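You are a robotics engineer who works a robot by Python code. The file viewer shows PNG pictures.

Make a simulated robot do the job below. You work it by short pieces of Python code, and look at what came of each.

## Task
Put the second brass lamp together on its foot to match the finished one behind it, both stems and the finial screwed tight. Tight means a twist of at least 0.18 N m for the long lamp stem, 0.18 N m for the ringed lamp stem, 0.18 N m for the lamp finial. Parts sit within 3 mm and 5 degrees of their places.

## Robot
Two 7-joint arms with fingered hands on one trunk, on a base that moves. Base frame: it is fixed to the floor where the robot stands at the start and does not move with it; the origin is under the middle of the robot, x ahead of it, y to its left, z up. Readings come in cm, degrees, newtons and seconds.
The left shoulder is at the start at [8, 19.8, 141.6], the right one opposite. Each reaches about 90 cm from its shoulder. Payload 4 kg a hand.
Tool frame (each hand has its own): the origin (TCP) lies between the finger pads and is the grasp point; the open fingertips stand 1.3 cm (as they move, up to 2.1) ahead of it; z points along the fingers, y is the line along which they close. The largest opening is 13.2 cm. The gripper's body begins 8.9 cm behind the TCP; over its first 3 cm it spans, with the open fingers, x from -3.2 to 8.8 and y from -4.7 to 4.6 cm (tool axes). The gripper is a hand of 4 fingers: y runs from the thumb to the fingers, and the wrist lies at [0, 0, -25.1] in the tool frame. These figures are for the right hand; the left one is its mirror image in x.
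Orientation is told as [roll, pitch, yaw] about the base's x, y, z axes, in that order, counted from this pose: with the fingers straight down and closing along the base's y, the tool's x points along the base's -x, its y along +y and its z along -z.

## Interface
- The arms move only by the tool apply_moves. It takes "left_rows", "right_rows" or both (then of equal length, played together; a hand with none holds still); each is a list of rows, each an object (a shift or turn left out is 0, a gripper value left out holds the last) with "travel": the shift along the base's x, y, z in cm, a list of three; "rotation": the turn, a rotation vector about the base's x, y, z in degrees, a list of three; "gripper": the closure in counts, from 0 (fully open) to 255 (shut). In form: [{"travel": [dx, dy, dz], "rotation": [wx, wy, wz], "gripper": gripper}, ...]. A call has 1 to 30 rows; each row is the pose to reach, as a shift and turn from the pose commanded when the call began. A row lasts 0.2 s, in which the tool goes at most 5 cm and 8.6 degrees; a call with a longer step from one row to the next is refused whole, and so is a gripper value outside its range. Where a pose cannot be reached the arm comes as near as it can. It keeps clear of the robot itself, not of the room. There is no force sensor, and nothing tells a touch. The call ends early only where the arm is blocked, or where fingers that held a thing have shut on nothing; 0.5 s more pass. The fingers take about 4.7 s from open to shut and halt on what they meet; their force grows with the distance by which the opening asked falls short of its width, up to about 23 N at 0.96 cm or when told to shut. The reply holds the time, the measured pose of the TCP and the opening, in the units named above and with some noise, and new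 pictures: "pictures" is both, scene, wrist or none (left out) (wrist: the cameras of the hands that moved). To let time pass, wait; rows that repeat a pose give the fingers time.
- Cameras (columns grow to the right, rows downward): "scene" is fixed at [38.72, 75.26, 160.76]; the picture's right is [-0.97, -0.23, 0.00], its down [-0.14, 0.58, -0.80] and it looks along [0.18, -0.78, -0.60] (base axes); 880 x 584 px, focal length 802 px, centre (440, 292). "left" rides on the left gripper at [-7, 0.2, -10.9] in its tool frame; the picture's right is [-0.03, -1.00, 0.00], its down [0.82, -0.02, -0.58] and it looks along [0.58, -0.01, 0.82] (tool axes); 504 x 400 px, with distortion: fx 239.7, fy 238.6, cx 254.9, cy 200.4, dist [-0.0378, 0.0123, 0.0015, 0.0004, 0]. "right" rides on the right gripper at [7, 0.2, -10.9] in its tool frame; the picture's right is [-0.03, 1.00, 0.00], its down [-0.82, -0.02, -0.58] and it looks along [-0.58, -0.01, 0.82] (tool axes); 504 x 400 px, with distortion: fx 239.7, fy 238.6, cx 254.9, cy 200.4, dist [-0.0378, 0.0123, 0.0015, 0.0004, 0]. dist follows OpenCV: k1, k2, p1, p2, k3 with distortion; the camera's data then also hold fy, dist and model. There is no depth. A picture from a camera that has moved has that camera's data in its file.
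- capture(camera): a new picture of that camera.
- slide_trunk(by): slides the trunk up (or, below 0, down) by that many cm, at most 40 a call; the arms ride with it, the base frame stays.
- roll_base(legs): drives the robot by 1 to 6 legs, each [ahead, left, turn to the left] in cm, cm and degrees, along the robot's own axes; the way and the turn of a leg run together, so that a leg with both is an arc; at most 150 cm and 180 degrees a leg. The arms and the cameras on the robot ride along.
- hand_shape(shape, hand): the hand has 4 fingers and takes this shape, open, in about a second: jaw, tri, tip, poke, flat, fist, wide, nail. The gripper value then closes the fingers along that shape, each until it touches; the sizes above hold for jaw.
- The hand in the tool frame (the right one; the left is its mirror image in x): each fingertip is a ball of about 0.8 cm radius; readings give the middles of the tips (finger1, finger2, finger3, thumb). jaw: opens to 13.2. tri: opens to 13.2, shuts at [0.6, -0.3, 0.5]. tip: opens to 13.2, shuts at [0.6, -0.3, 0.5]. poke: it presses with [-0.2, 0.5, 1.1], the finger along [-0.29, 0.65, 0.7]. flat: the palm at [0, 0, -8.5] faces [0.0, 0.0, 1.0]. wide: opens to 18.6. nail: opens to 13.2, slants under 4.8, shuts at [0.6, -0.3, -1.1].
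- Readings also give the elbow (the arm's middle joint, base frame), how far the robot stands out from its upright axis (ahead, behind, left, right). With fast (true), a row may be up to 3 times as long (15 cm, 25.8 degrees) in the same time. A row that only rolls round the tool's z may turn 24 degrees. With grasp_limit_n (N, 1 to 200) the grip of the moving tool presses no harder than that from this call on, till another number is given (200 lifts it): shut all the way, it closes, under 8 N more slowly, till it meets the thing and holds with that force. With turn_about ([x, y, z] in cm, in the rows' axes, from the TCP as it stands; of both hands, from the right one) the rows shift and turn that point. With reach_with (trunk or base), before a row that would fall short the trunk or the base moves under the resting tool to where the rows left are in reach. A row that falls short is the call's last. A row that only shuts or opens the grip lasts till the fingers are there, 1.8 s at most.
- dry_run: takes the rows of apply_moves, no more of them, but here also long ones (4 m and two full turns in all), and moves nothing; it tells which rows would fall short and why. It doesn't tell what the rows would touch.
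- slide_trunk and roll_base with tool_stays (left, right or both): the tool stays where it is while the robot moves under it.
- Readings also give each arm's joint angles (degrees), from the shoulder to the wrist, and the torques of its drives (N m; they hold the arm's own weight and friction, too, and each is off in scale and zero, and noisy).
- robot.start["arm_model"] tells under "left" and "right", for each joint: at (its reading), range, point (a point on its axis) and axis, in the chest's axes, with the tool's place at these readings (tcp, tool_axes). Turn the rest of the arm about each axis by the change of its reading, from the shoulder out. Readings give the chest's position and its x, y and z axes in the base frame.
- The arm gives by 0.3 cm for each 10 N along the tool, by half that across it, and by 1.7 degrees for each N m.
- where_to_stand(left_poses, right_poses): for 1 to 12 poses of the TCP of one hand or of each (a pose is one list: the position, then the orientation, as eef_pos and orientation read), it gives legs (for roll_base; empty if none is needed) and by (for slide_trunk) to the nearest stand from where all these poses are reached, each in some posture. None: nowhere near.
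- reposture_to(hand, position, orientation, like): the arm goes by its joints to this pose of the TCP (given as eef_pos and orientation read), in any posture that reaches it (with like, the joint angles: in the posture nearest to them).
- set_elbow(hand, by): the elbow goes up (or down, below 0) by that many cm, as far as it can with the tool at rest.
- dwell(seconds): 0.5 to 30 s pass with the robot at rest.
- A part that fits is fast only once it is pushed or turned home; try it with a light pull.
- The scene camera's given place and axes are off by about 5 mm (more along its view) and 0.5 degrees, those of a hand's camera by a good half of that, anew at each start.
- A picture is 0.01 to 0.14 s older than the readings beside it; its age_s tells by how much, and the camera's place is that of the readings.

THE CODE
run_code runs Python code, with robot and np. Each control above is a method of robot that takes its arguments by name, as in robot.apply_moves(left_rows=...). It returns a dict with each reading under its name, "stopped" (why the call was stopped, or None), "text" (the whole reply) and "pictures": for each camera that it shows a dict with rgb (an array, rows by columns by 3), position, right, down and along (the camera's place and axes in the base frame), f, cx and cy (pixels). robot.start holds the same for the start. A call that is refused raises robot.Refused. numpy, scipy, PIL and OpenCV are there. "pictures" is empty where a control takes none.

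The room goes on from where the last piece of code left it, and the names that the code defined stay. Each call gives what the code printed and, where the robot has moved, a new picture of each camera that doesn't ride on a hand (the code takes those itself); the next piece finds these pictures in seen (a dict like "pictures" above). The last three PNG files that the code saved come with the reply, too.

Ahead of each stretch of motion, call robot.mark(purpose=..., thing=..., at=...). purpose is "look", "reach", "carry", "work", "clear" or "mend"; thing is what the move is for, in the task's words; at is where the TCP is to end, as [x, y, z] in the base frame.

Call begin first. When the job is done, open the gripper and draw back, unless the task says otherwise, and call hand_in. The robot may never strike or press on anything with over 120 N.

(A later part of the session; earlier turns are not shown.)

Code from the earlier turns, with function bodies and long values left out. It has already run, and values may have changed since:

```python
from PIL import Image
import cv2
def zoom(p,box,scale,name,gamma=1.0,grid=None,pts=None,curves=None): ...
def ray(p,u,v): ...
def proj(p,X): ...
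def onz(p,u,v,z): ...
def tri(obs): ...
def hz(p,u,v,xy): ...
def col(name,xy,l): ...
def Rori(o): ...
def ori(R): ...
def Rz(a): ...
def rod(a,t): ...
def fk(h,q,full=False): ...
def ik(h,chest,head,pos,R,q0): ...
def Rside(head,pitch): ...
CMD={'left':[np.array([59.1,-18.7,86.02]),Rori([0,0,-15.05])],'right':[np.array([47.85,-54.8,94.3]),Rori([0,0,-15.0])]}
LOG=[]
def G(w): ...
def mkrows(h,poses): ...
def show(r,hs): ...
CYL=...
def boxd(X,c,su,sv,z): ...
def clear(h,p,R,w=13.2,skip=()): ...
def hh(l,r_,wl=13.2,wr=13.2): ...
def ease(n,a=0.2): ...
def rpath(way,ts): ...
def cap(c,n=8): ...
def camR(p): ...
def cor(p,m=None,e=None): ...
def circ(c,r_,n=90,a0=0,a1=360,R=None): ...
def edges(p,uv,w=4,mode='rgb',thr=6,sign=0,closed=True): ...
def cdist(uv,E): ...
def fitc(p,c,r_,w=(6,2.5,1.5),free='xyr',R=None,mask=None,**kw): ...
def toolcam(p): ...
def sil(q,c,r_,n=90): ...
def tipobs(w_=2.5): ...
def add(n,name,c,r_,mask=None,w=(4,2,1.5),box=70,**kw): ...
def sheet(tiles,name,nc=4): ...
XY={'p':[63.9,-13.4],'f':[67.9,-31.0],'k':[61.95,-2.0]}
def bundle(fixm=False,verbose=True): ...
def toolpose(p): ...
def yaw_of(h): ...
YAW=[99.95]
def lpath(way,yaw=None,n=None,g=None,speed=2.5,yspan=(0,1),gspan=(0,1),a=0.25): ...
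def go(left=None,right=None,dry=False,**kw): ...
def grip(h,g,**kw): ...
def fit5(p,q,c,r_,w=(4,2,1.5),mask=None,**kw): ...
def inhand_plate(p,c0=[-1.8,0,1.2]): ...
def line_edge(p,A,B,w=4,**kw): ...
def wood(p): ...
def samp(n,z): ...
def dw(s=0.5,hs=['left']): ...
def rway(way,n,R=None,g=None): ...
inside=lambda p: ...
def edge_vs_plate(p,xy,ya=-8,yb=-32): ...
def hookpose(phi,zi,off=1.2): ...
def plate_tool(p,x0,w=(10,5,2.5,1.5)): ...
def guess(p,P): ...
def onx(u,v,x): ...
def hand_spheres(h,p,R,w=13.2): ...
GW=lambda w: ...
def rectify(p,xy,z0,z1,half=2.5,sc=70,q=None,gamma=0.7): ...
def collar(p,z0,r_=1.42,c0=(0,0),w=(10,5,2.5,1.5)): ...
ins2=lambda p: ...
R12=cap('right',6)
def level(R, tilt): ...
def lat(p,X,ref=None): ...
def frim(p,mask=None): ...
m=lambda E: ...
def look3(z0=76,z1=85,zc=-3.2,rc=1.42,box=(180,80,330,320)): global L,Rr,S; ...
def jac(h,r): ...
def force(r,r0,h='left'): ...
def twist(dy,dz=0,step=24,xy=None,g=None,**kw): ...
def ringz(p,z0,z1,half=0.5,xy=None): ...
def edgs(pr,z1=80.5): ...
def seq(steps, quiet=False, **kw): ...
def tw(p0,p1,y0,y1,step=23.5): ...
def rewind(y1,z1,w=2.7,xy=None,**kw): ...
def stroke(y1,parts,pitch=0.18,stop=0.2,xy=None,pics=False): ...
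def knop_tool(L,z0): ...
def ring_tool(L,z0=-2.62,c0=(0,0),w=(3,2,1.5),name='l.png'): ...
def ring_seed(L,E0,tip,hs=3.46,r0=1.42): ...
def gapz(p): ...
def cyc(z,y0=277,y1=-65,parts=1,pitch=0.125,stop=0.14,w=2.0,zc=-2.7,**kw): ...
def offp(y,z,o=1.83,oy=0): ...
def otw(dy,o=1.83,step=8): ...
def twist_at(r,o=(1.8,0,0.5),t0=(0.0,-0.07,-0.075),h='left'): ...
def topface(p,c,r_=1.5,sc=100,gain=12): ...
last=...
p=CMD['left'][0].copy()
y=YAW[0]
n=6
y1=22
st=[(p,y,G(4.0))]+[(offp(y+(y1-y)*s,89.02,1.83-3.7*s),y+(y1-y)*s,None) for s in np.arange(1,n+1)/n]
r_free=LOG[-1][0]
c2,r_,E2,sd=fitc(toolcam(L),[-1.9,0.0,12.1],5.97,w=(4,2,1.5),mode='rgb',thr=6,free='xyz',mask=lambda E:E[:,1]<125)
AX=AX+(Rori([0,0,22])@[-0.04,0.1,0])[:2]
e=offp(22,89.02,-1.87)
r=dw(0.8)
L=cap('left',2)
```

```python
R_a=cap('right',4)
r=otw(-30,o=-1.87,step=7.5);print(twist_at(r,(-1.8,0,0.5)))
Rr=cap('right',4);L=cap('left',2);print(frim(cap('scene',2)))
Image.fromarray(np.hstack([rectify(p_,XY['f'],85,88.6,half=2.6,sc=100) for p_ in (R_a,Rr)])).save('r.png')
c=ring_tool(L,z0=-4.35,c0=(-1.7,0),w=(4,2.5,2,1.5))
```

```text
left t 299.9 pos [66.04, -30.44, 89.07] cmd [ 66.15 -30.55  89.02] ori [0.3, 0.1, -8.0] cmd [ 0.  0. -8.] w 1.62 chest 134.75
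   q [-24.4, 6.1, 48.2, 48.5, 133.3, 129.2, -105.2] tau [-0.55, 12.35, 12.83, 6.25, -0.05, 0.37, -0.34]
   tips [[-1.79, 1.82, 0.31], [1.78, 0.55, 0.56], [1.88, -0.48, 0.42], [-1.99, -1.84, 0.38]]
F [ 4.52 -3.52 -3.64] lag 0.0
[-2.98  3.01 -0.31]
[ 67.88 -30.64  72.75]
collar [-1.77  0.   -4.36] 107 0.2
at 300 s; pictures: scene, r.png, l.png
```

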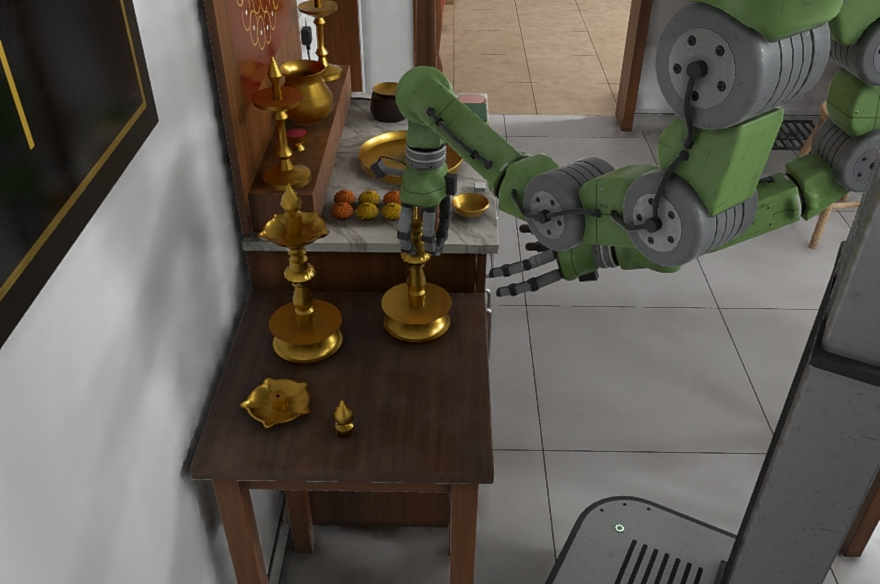

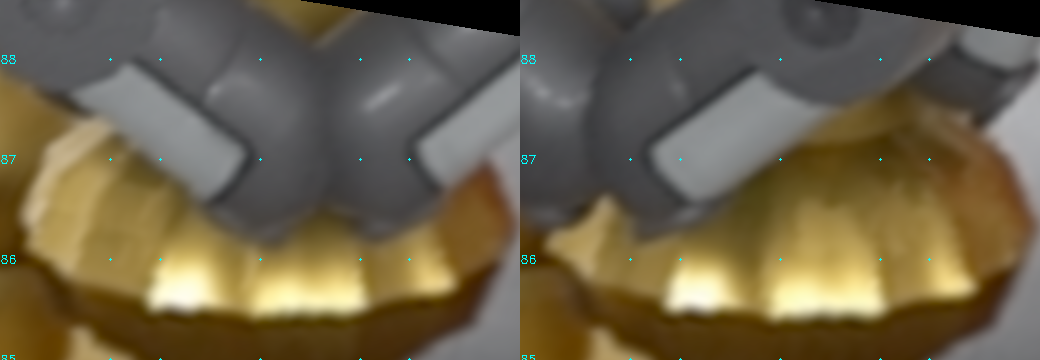

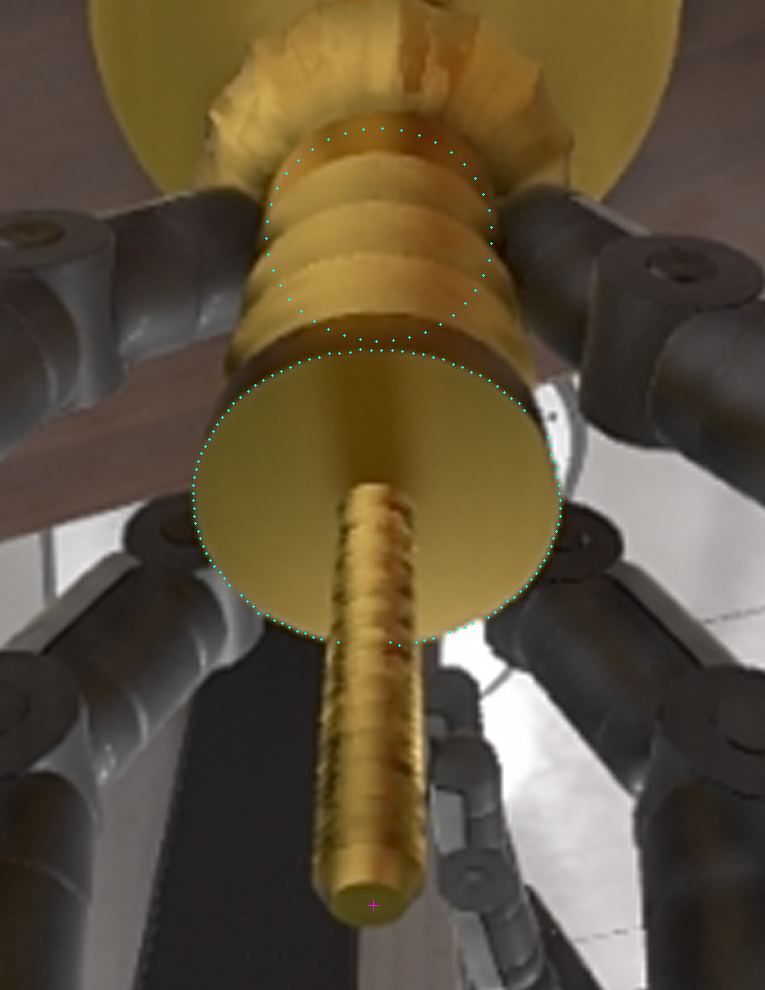

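```python
R_a=Rr
r=otw(-18,o=-1.87,step=6);print(twist_at(r,(-1.8,0,0.5)))
r=dw(0.5);print(twist_at(r,(-1.8,0,0.5)))
Rr=cap('right',4);S=cap('scene');print(frim(S))
Image.fromarray(np.hstack([rectify(p_,XY['f'],85,88.6,half=2.6,sc=100) for p_ in (R_a,Rr)])).save('r.png')
a=zoom(S,(230,365,325,440),9,None,0.8);b=zoom(S,(250,175,345,285),9*75/110,None,0.8);Image.fromarray(np.hstack([a,cv2.resize(b,(b.shape[1],a.shape[0]))])).save('s.png')
```

```text
left t 301.0 pos [66.34, -29.96, 89.14] cmd [ 66.32 -29.99  89.02] ori [0.3, 0.1, -26.3] cmd [  0.   0. -26.] w 1.56 chest 134.72
   q [-23.6, 4.9, 51.0, 46.2, 134.1, 127.9, -123.3] tau [-0.06, 9.79, 10.88, 4.9, -0.03, 0.97, -0.27]
   tips [[-1.84, 1.68, 0.34], [1.78, 0.55, 0.56], [1.88, -0.48, 0.42], [-1.94, -1.9, 0.37]]
F [ 7.39 -6.67 -2.22] lag -0.3
[-5.78  4.98 -0.23]
left t 301.5 pos [66.34, -29.95, 89.14] cmd [ 66.32 -29.99  89.02] ori [0.3, 0.1, -26.3] cmd [  0.   0. -26.] w 1.56 chest 134.72
   q [-23.6, 4.9, 50.9, 46.2, 134.1, 127.9, -123.4] tau [0.1, 10.06, 10.94, 4.76, -0.21, 0.93, -0.26]
   tips [[-1.84, 1.68, 0.34], [1.78, 0.55, 0.56], [1.88, -0.48, 0.42], [-1.94, -1.9, 0.37]]
[-5.68  5.8  -0.23]
[ 67.78 -30.68  72.75]
at 301 s; pictures: scene, r.png, s.png
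```

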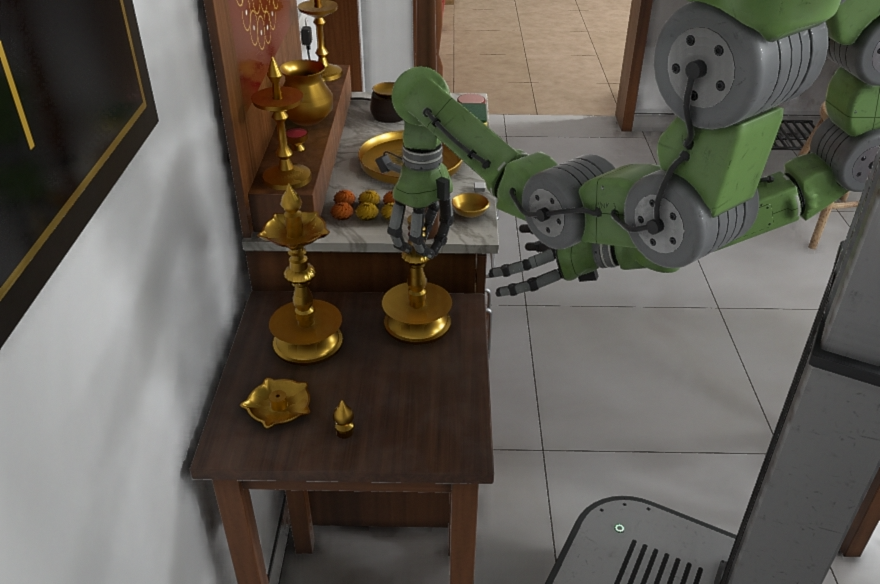

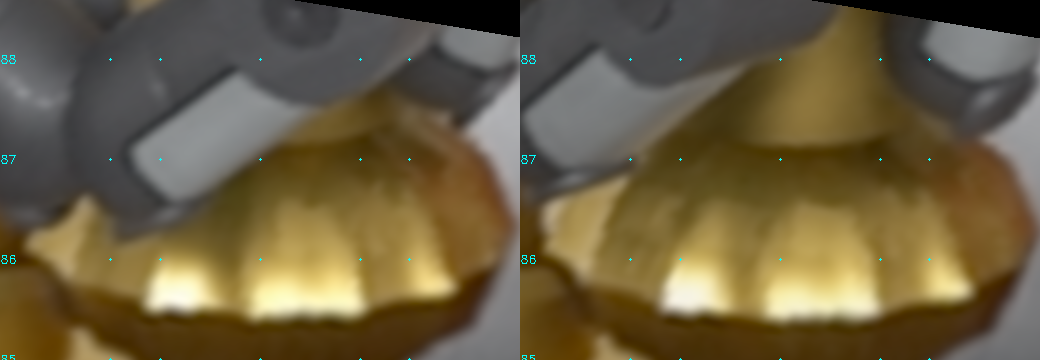

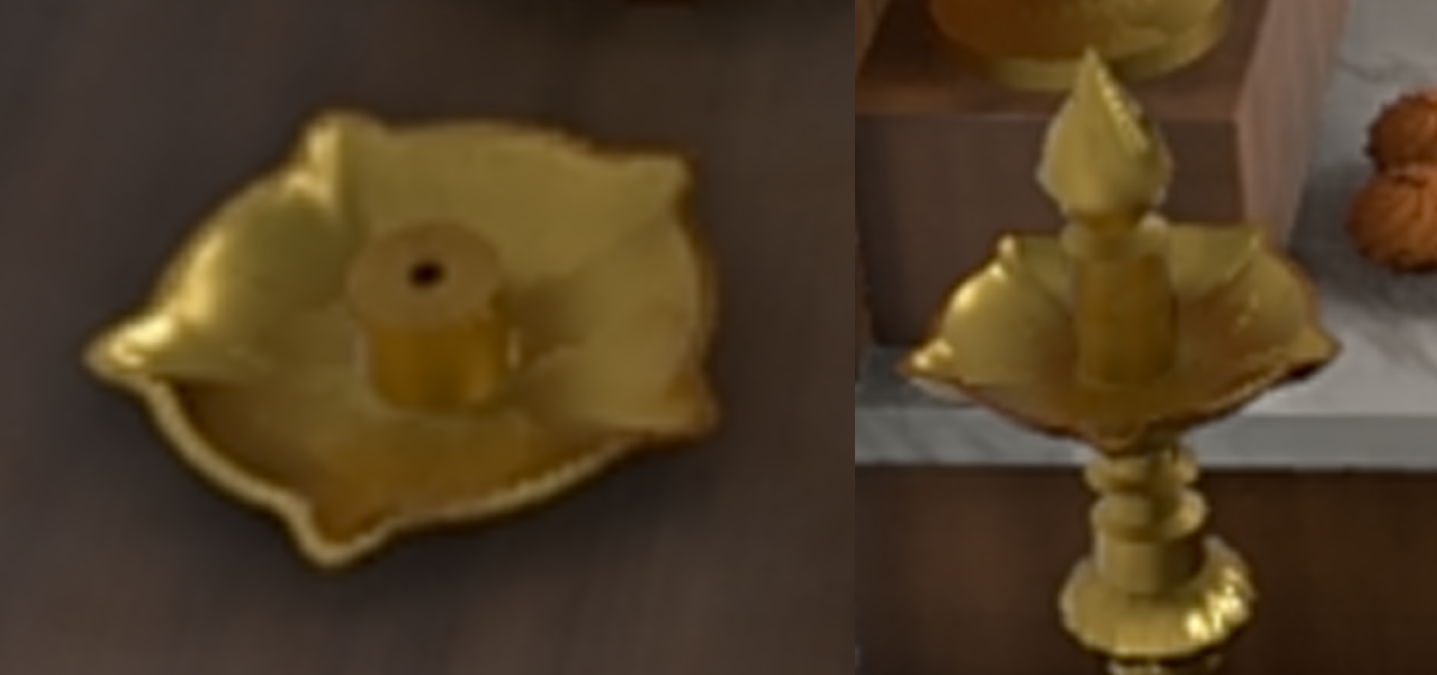

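```python
robot.mark(purpose='clear',thing='ringed lamp stem',at=[66.3,-30.0,99.0])
r=grip('left',G(5.0));print(twist_at(r))
L=cap('left');c=ring_tool(L,z0=-4.35,c0=(-1.7,0),w=(4,2.5,2,1.5),name=None);print('collar world',np.array(r['left_eef_pos'])+Rori(r['left_orientation'])@c)
S=cap('scene');Rr=cap('right');print(frim(S),frim(Rr));q=cor(S)
def spouts(P,z):
    X=np.array([onz(q,u,v,z)[:2] for u,v in P]);c=X.mean(0);a=np.degrees(np.arctan2(*(X-c).T[::-1]));print(c,np.hypot(*(X-c).T),a,np.degrees(np.angle(np.exp(5j*np.radians(a)).mean()))/5)
spouts(np.array([(85,358),(325,568),(718,420),(690,157),(335,112)])/9+[230,365],73.7)
spouts((np.array([(900,370),(1120,452),(1338,350),(1262,230),(1003,235)])-[855,0])/(9*75/110)+[250,175],95.1)
print('table back corners',onz(q,191,474,72),onz(q,250,291,72))
Image.fromarray(np.hstack([rectify(S,XY['f'],84,104,half=3,sc=45),rectify(S,[84.5,-21.65],84,104,half=6,sc=45)])).save('s.png')
Image.fromarray(np.vstack([rectify(p_,[83.25,-5.8],69.5,77,half=6.5,sc=70) for p_ in (Rr,)]+[rectify(p_,[83.25,-5.8],69.5,77,half=6.5,sc=70) for p_ in (R12,)])).save('r.png')
```

```text
left t 303.0 pos [66.08, -29.79, 89.07] cmd [ 66.32 -29.99  89.02] ori [0.4, 0.3, -26.4] cmd [  0.   0. -26.] w 5.06 chest 134.63
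   q [-23.6, 4.6, 51.2, 46.2, 133.9, 128.2, -123.6] tau [-0.02, 13.13, 12.81, 6.03, -0.03, -0.04, -0.09]
   tips [[-1.83, 3.34, 0.46], [1.79, 3.34, 0.49], [1.86, -3.32, 0.49], [-1.94, -3.41, 0.43]]
[-0.21  0.34 -0.01]
collar [-1.71 -0.16 -4.36] 105 0.25
collar world [ 67.55 -30.74  93.42]
[ 67.78 -30.68  72.75] [ 67.76 -30.77  72.75]
[83.07 -5.52] [5.78 5.83 5.7  5.56 5.71] [  23.22   95.6   168.92 -120.38  -50.13] 23.44596297951899
[ 84.29 -21.05] [5.61 5.7  5.52 5.37 5.68] [  35.37  110.69 -177.96 -108.25  -35.23] -35.077462884711736
table back corners [90.1   9.56 72.  ] [100.12 -32.46  72.  ]
at 303 s; pictures: scene, s.png, r.png
```

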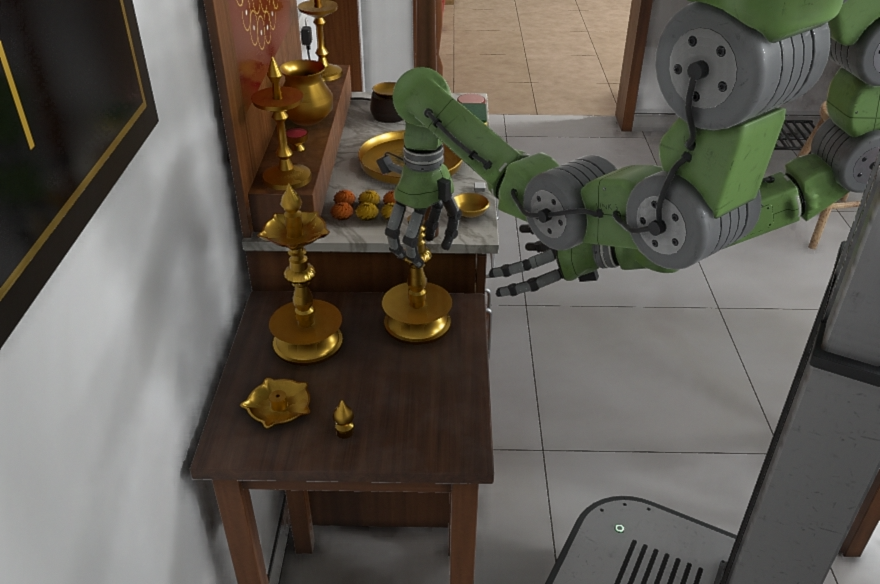

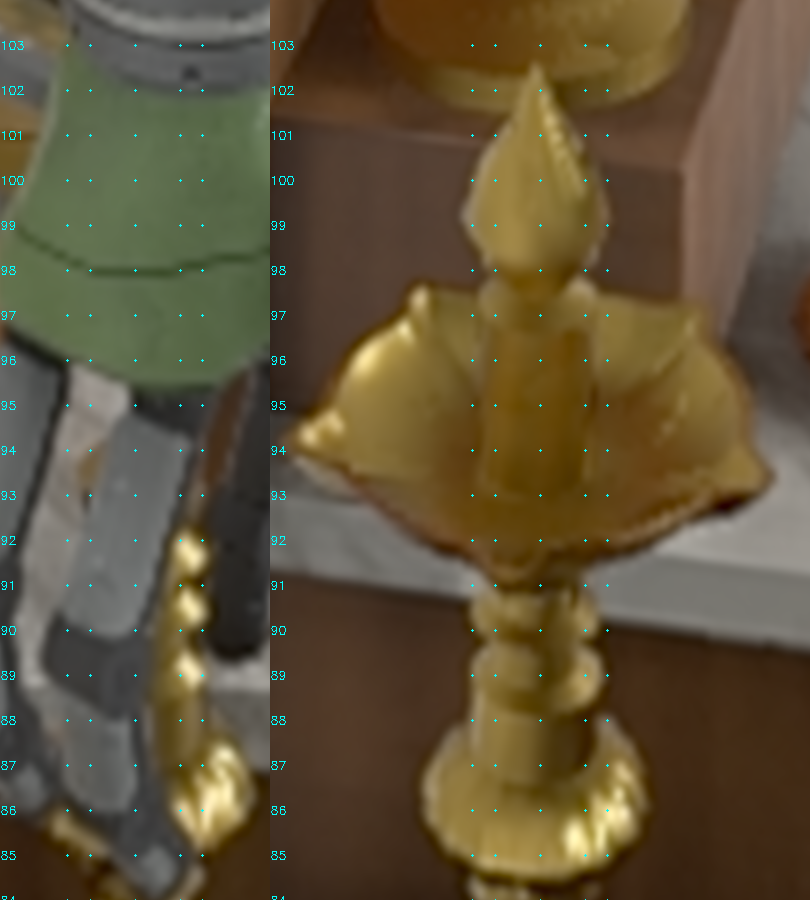

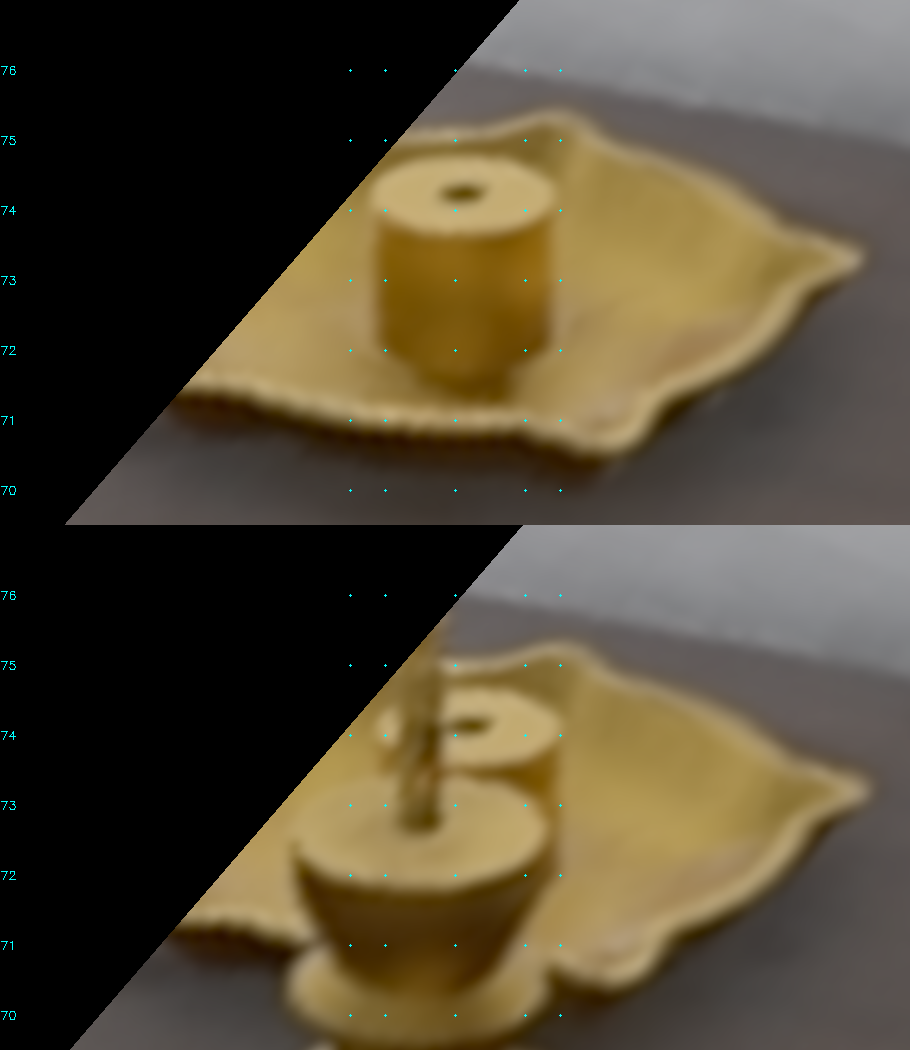

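```python
XY['f']=np.array([67.76,-30.72]);f=XY['f']
CYL.update(foot=(*f,5.9,72,72.7),dome=(*f,3.5,72,75.3),stud=(*f,1,72,79),plate=(*f,5.97,76.2,76.85),long=(*f,1.56,77.7,85.2),knop=(*f,2.3,85.2,87.4),ring=(*f,1.45,87.6,93.4),lstud=(*f,0.3,93,96.9),bowl=(83.15,-5.6,4.9,72,73.4))
B=np.array([83.2,-5.7]);p0=CMD['left'][0]
rows=lpath([p0+[-0.5,0.25,2.5],p0+[-2.2,1.6,7.5],[65,-22,99],[69,-12,95.5],[77,-5,88],[B[0]-0.8,B[1]+0.4,82.5],[*B,78.5],[*B,74.0]],yaw=77.4,n=22,g=(5.0,10.8),gspan=(0.0,0.5),yspan=(0.05,0.8))
cl=[clear('left',p,R,13.2*(1-g/255)) for p,R,g in rows];print(cl)
go(left=rows,dry=True)
for dz in (-5,-4,-3,0,4,8,12): print(dz,clear('right',CMD['right'][0]+[0,0,dz],CMD['right'][1]))
r=LOG[-1][0]
for ch in (134.6,133,131,130,128):
    print(ch,ik('left',np.r_[r['chest position'][:2],ch],-15,[*B,73.3],Rori([0,0,77.4]),np.array([10,15,20,40,150,100,-30.])))
```

```text
[('ring', np.float64(1.1)), ('ring', np.float64(1.3)), ('ring', np.float64(1.4)), ('ring', np.float64(1.9)), ('lstud', np.float64(1.8)), ('lstud', np.float64(1.3)), ('lstud', np.float64(3.7)), ('lstud', np.float64(5.8)), ('ref2', np.float64(7.5)), ('ref2', np.float64(5.9)), ('ref2', np.float64(4.9)), ('ref2', np.float64(5.2)), ('ref2', np.float64(5.2)), ('ref2', np.float64(5.8)), ('ref2', np.float64(6.0)), ('fin', np.float64(5.3)), ('fin', np.float64(4.0)), ('fin', np.float64(3.3)), ('fin', np.float64(3.0)), ('bowl', np.float64(1.8)), ('bowl', np.float64(0.9)), ('table', np.float64(0.7))]
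left hand would fall short: row 22 (row 22: the arm is stretched; short by 0.6 cm and 0.0 degrees; the last pose is in reach with the trunk moved by -15.0 cm; with reach_with the robot looks for a place from which the rows are in reach)
left fingertips at the last pose, as now bent (base frame): [[80.3, -3.1, 73.6], [79.5, -6.6, 73.6], [85.9, -8.1, 73.6], [86.8, -4.5, 73.6]]
-5 ('counter', np.float64(2.8))
-4 ('counter', np.float64(2.8))
-3 ('counter', np.float64(2.8))
0 ('counter', np.float64(3.7))
4 ('counter', np.float64(5.1))
8 ('counter', np.float64(8.0))
12 ('ring', np.float64(11.1))
134.6 (array([  9.08,  56.24, -12.06,  18.85, 159.53,  73.38, -27.1 ]), np.float64(0.7022495337068633))
133 (array([  9.07,  55.12,  -9.22,  19.59, 158.15,  77.38, -28.49]), np.float64(0.006463126877650728))
131 (array([  9.07,  42.21,   6.12,  25.97, 154.  ,  88.5 , -32.64]), np.float64(0.0005368972921158417))
130 (array([  9.07,  39.37,   9.76,  27.84, 152.61,  91.95, -34.03]), np.float64(0.00036492653869052124))
128 (array([  9.07,  35.29,  15.47,  30.7 , 150.12,  97.86, -36.52]), np.float64(0.00019617668575960616))
at 303 s; pictures: scene
```

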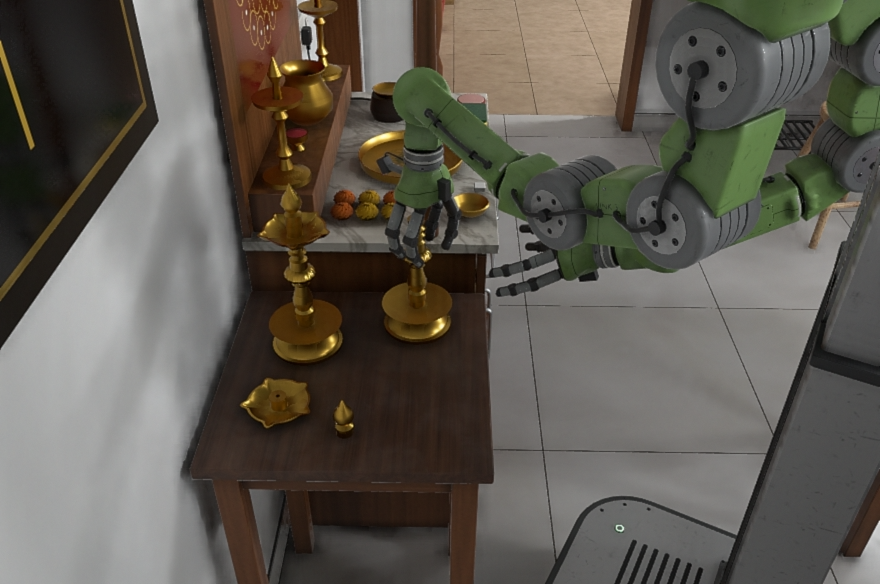

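```python
rows=lpath([p0+[-0.5,0.25,2.5],p0+[-2.2,1.4,7.8],[65,-22,99],[69,-12,95.5],[77,-5,88.5],[B[0]-0.8,B[1]+0.4,83.5],[*B,80.6]],yaw=77.4,n=20,g=(5.0,10.8),gspan=(0.0,0.5),yspan=(0.05,0.95))
cl=[clear('left',p,R,13.2*(1-g/255)) for p,R,g in rows];print(cl);assert min(d for k,d in cl)>1
print(clear('right',CMD['right'][0]+[0,0,-6.5],CMD['right'][1]))
robot.mark(purpose='reach',thing='lamp oil bowl',at=[float(B[0]),float(B[1]),73.4])
go(left=rows)
L=cap('left');q=cor(toolcam(L))
zoom(L,(130,20,380,220),4.5,'l.png',0.8,curves=[proj(q,circ(np.array([0.1,0,6.15]),1.3,30)),proj(q,circ(np.array([0.1,0,7.3]),4.85,90))]);L_h=L
S=cap('scene');Rr=cap('right')
Image.fromarray(np.hstack([rectify(S,XY['f'],84,104,half=3,sc=45),rectify(S,[84.5,-21.65],84,104,half=6,sc=45)])).save('s.png')
```

```text
[('ring', np.float64(1.1)), ('ring', np.float64(1.3)), ('ring', np.float64(1.5)), ('ring', np.float64(2.3)), ('lstud', np.float64(2.0)), ('lstud', np.float64(1.3)), ('lstud', np.float64(3.4)), ('lstud', np.float64(5.7)), ('lstud', np.float64(7.3)), ('ref2', np.float64(6.0)), ('ref2', np.float64(5.0)), ('ref2', np.float64(5.1)), ('ref2', np.float64(5.2)), ('ref2', np.float64(5.5)), ('ref2', np.float64(5.6)), ('ref2', np.float64(6.0)), ('fin', np.float64(4.8)), ('fin', np.float64(4.1)), ('fin', np.float64(3.7)), ('fin', np.float64(3.6))]
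('table', np.float64(2.7))
left t 307.4 pos [83.14, -5.55, 80.76] cmd [83.2 -5.7 80.6] ori [0.1, 0.1, 77.1] cmd [ 0.   0.  77.4] w 10.78 chest 134.84
   q [9.2, 34.8, 14.5, 34.3, 148.8, 101.0, -38.2] tau [-0.28, 17.09, 12.77, 6.28, -0.14, -0.05, -0.05]
   tips [[-1.79, 6.17, 0.47], [1.73, 6.18, 0.62], [1.74, -6.18, 0.68], [-1.85, -6.22, 0.46]]
at 307 s; pictures: scene, l.png, s.png
```

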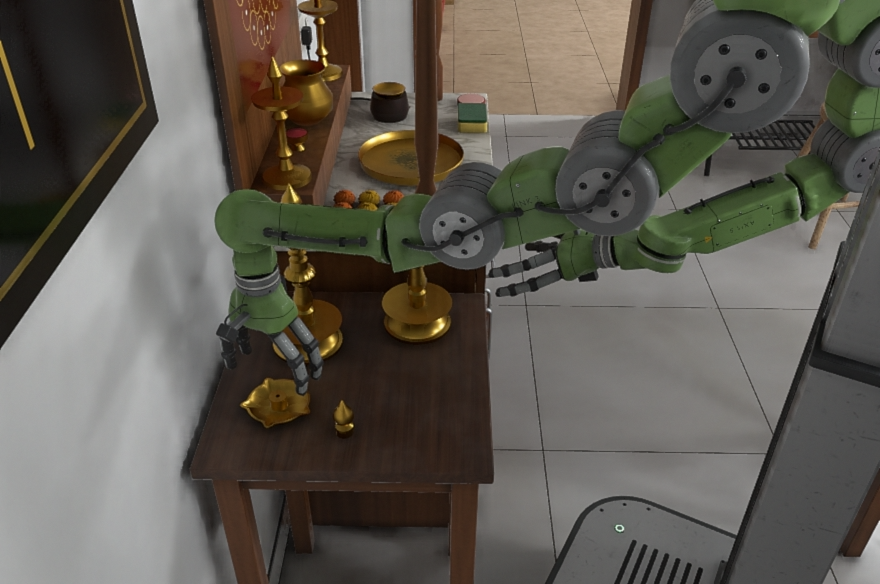

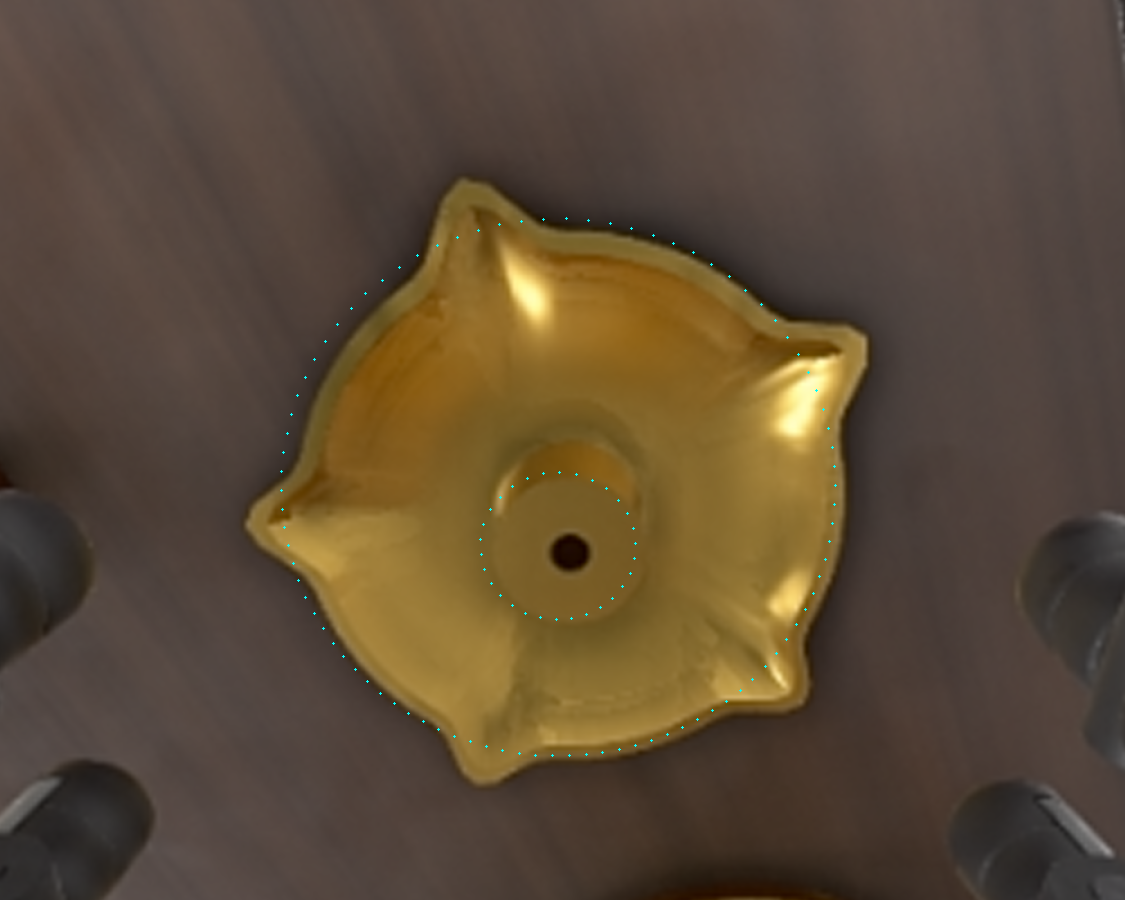

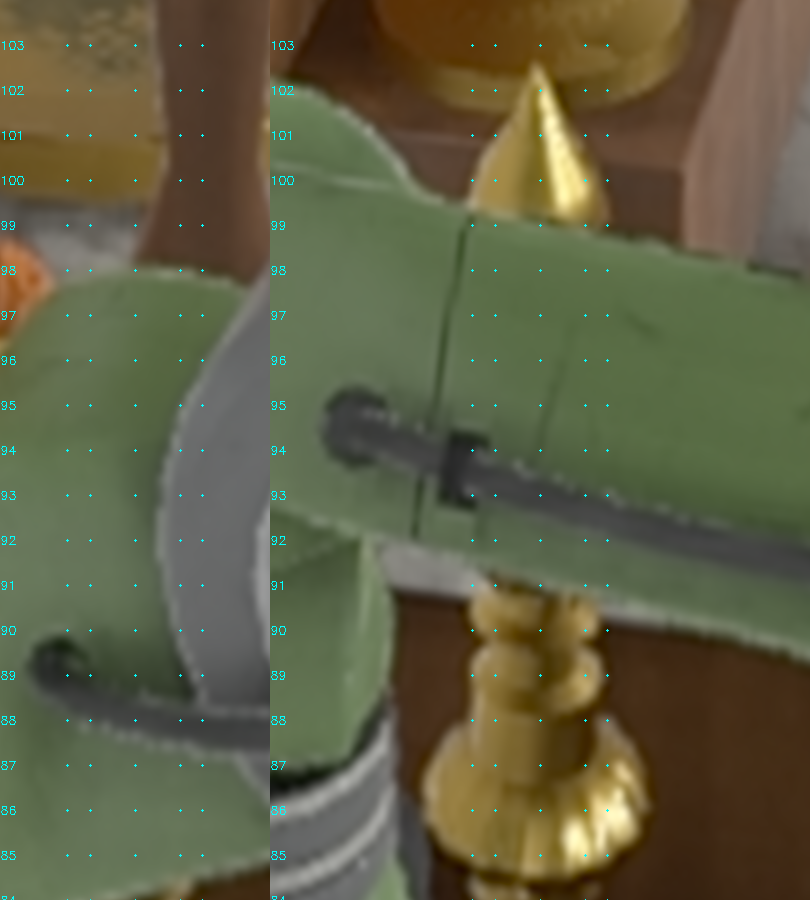

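```python
def trunk(by):
    z0=LOG[-1][0]['chest position'][2];r=robot.slide_trunk(by=by)
    for h in CMD: CMD[h][0]=CMD[h][0]+[0,0,by]
    LOG.append((r,None));show(r,['left','right']);print('chest moved',r['chest position'][2]-z0)
    if r['stopped']: print(r['text']);raise RuntimeError('stopped')
    return r
def bowl_tool(L,c0,zh,dz=1.15,sp=90,name='l.png',box=(90,60,420,330),w=(8,4,2,1.5)):
    q=cor(toolcam(L))
    h,r_,E,sd=fitc(toolcam(L),[*c0,zh],0.325,w=w,mode='l',thr=8,free='xy');print('hole',h,len(E),round(sd,2))
    def mask(E):
        X=np.array([onz(q,u,v,zh+dz) for u,v in E])-h;a=np.degrees(np.arctan2(X[:,1],X[:,0]));return np.abs((a-sp)%72-36)<17
    c,r_,E2,sd=fitc(toolcam(L),h+[0,0,dz],4.8,w=(5,3,2,1.5),mode='rgb',thr=8,free='xyr',mask=mask);print('rim',c,round(r_,3),len(E2),round(sd,2))
    zoom(L,box,3.5,name,0.8,curves=[E,E2]);return h,c,E,E2
bh=bowl_tool(L_h,(0.25,-0.2),6.25,name=None,w=(3,2,1.5))
trunk(-6.3)
L=cap('left');bl=bowl_tool(L,(0.25,-0.2),0.0)
```

```text
hole [ 0.21 -0.21  6.25] 120 0.07
rim [ 0.26 -0.23  7.4 ] 4.831 55 0.08
left t 308.9 pos [83.22, -5.57, 74.46] cmd [83.2 -5.7 74.3] ori [0.0, 0.1, 77.1] cmd [ 0.   0.  77.4] w 10.78 chest 128.57
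   q [9.2, 34.7, 14.1, 35.5, 148.5, 101.6, -38.6] tau [-0.05, 17.51, 12.16, 5.85, 0.05, -0.13, 0.0]
   tips [[-1.79, 6.17, 0.47], [1.73, 6.18, 0.62], [1.74, -6.18, 0.68], [-1.85, -6.22, 0.46]]
right t 308.9 pos [52.37, -37.97, 77.36] cmd [ 52.5 -38.   77.2] ori [0.0, 68.4, 169.9] cmd [  0.  68. 170.] w 13.16 chest 128.57
   q [-36.8, -48.0, 24.6, 93.3, 89.8, 34.6, -5.9] tau [1.08, -1.95, 4.21, 7.3, -0.65, -0.17, -0.21]
   tips [[1.85, 7.38, 0.6], [-1.84, 7.42, 0.44], [-1.81, -7.33, 0.45], [1.77, -7.43, 0.49]]
chest moved -6.27000000000001
hole [ 0.19 -0.19  0.  ] 120 0.11
rim [ 0.28 -0.2   1.15] 4.796 57 0.13
at 309 s; pictures: scene, l.png
```

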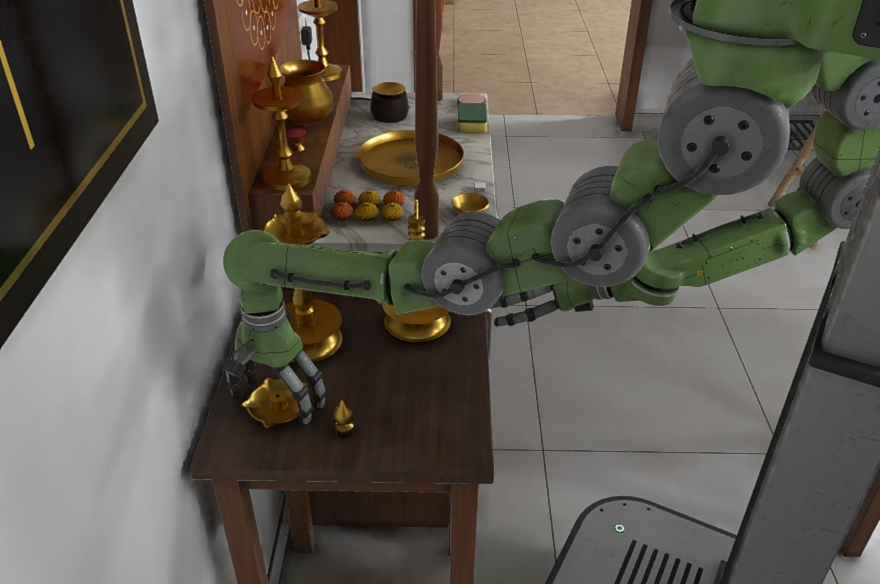

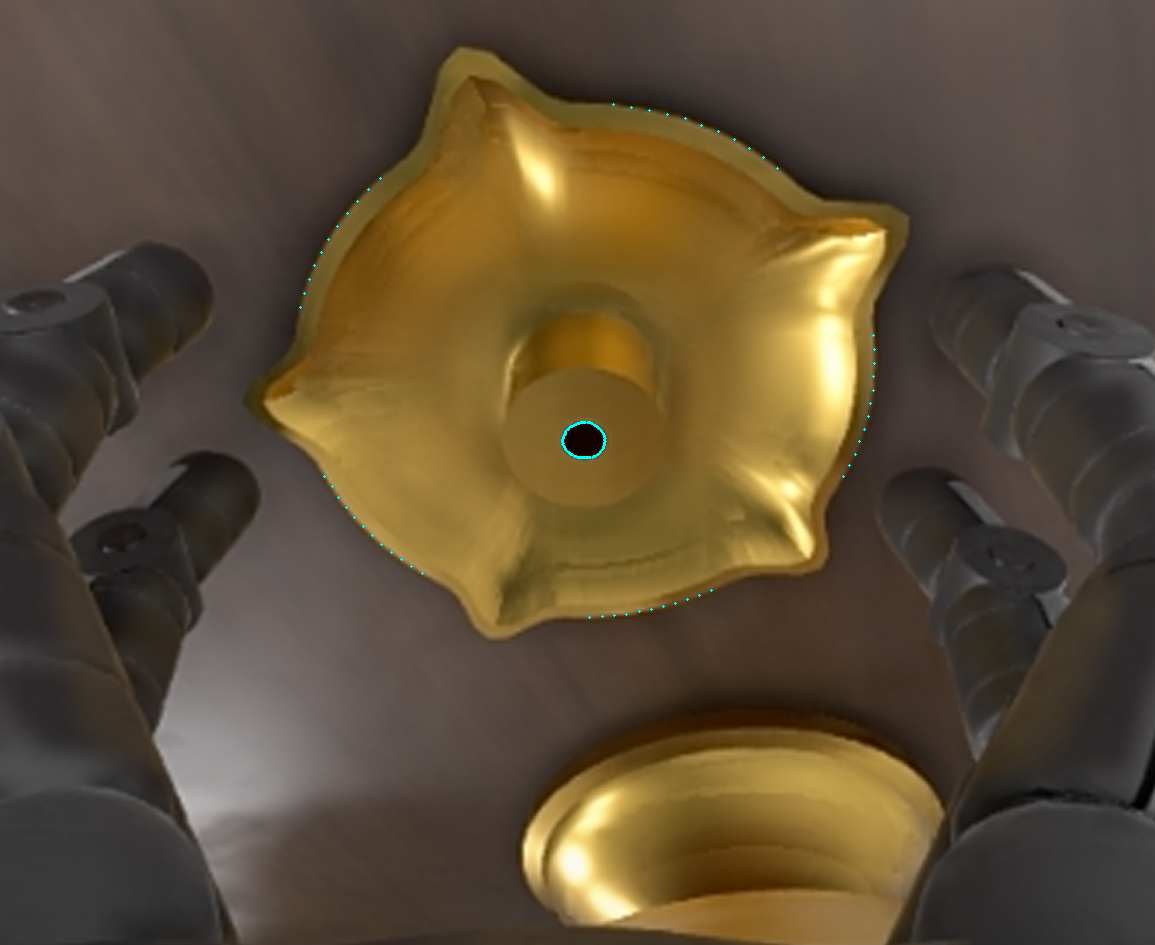

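```python
R=CMD['left'][1];p0=CMD['left'][0].copy();p=p0+R@[0.1,-0.19,0];p[2]=73.27
go(left=[((p0+p)/2,R,G(10.2)),(p,R,G(9.6)),(p,R,255)],grasp_limit_n=7)
L=cap('left');bl=bowl_tool(L,(0.1,0),-1.1,dz=1.0)
```

```text
left t 310.4 pos [83.37, -5.74, 73.44] cmd [83.36 -5.84 73.27] ori [0.1, 0.1, 77.2] cmd [ 0.   0.  77.4] w 8.48 chest 128.58
   q [9.1, 37.6, 10.7, 33.1, 150.3, 97.8, -36.7] tau [0.22, 15.55, 11.37, 5.22, -0.31, -0.09, -0.12]
   tips [[-1.71, 4.84, 0.61], [1.66, 4.82, 0.63], [1.76, -5.0, 0.64], [-1.96, -5.06, 0.49]]
hole [ 0.01  0.03 -1.1 ] 120 0.08
rim [ 0.03  0.03 -0.1 ] 4.732 49 0.11
at 310 s; pictures: scene, l.png
```

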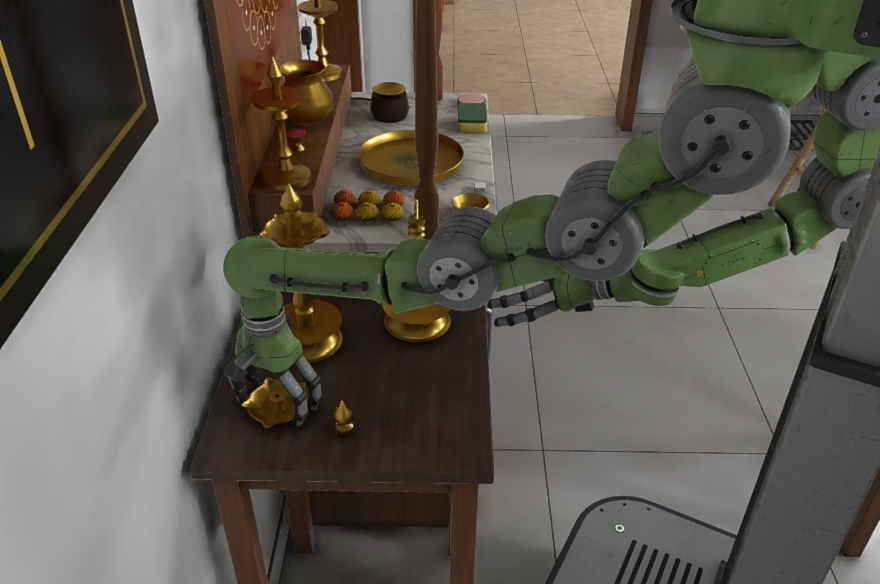

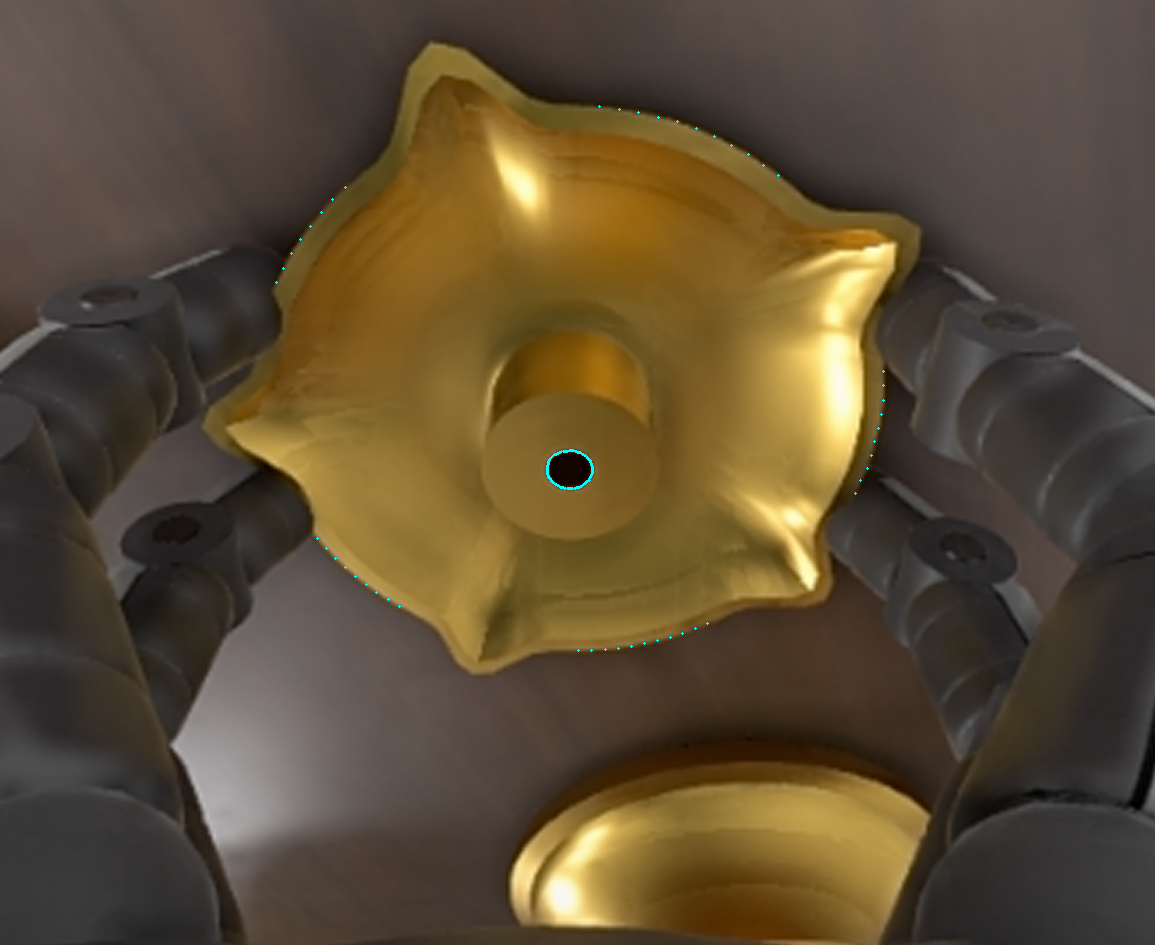

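```python
robot.mark(purpose='carry',thing='lamp oil bowl',at=[67.75,-30.75,94.9])
p=CMD['left'][0].copy()
go(left=[(p+[0,0,z],R,None) for z in (0.4,0.9,1.3)])
L=cap('left');bl=bowl_tool(L,(0.0,0),-1.1,dz=1.0)
```

```text
left t 311.3 pos [83.17, -5.78, 74.69] cmd [83.36 -5.84 74.57] ori [0.1, 0.1, 77.2] cmd [ 0.   0.  77.4] w 8.45 chest 128.57
   q [9.0, 34.8, 14.2, 35.5, 148.4, 101.9, -38.5] tau [-0.46, 19.04, 13.31, 6.65, -0.09, -0.11, -0.07]
   tips [[-1.71, 4.84, 0.61], [1.66, 4.82, 0.63], [1.79, -4.9, 0.61], [-1.96, -5.06, 0.49]]
hole [ 0.    0.03 -1.1 ] 120 0.08
rim [ 0.03  0.03 -0.1 ] 4.74 49 0.16
at 311 s; pictures: scene, l.png
```

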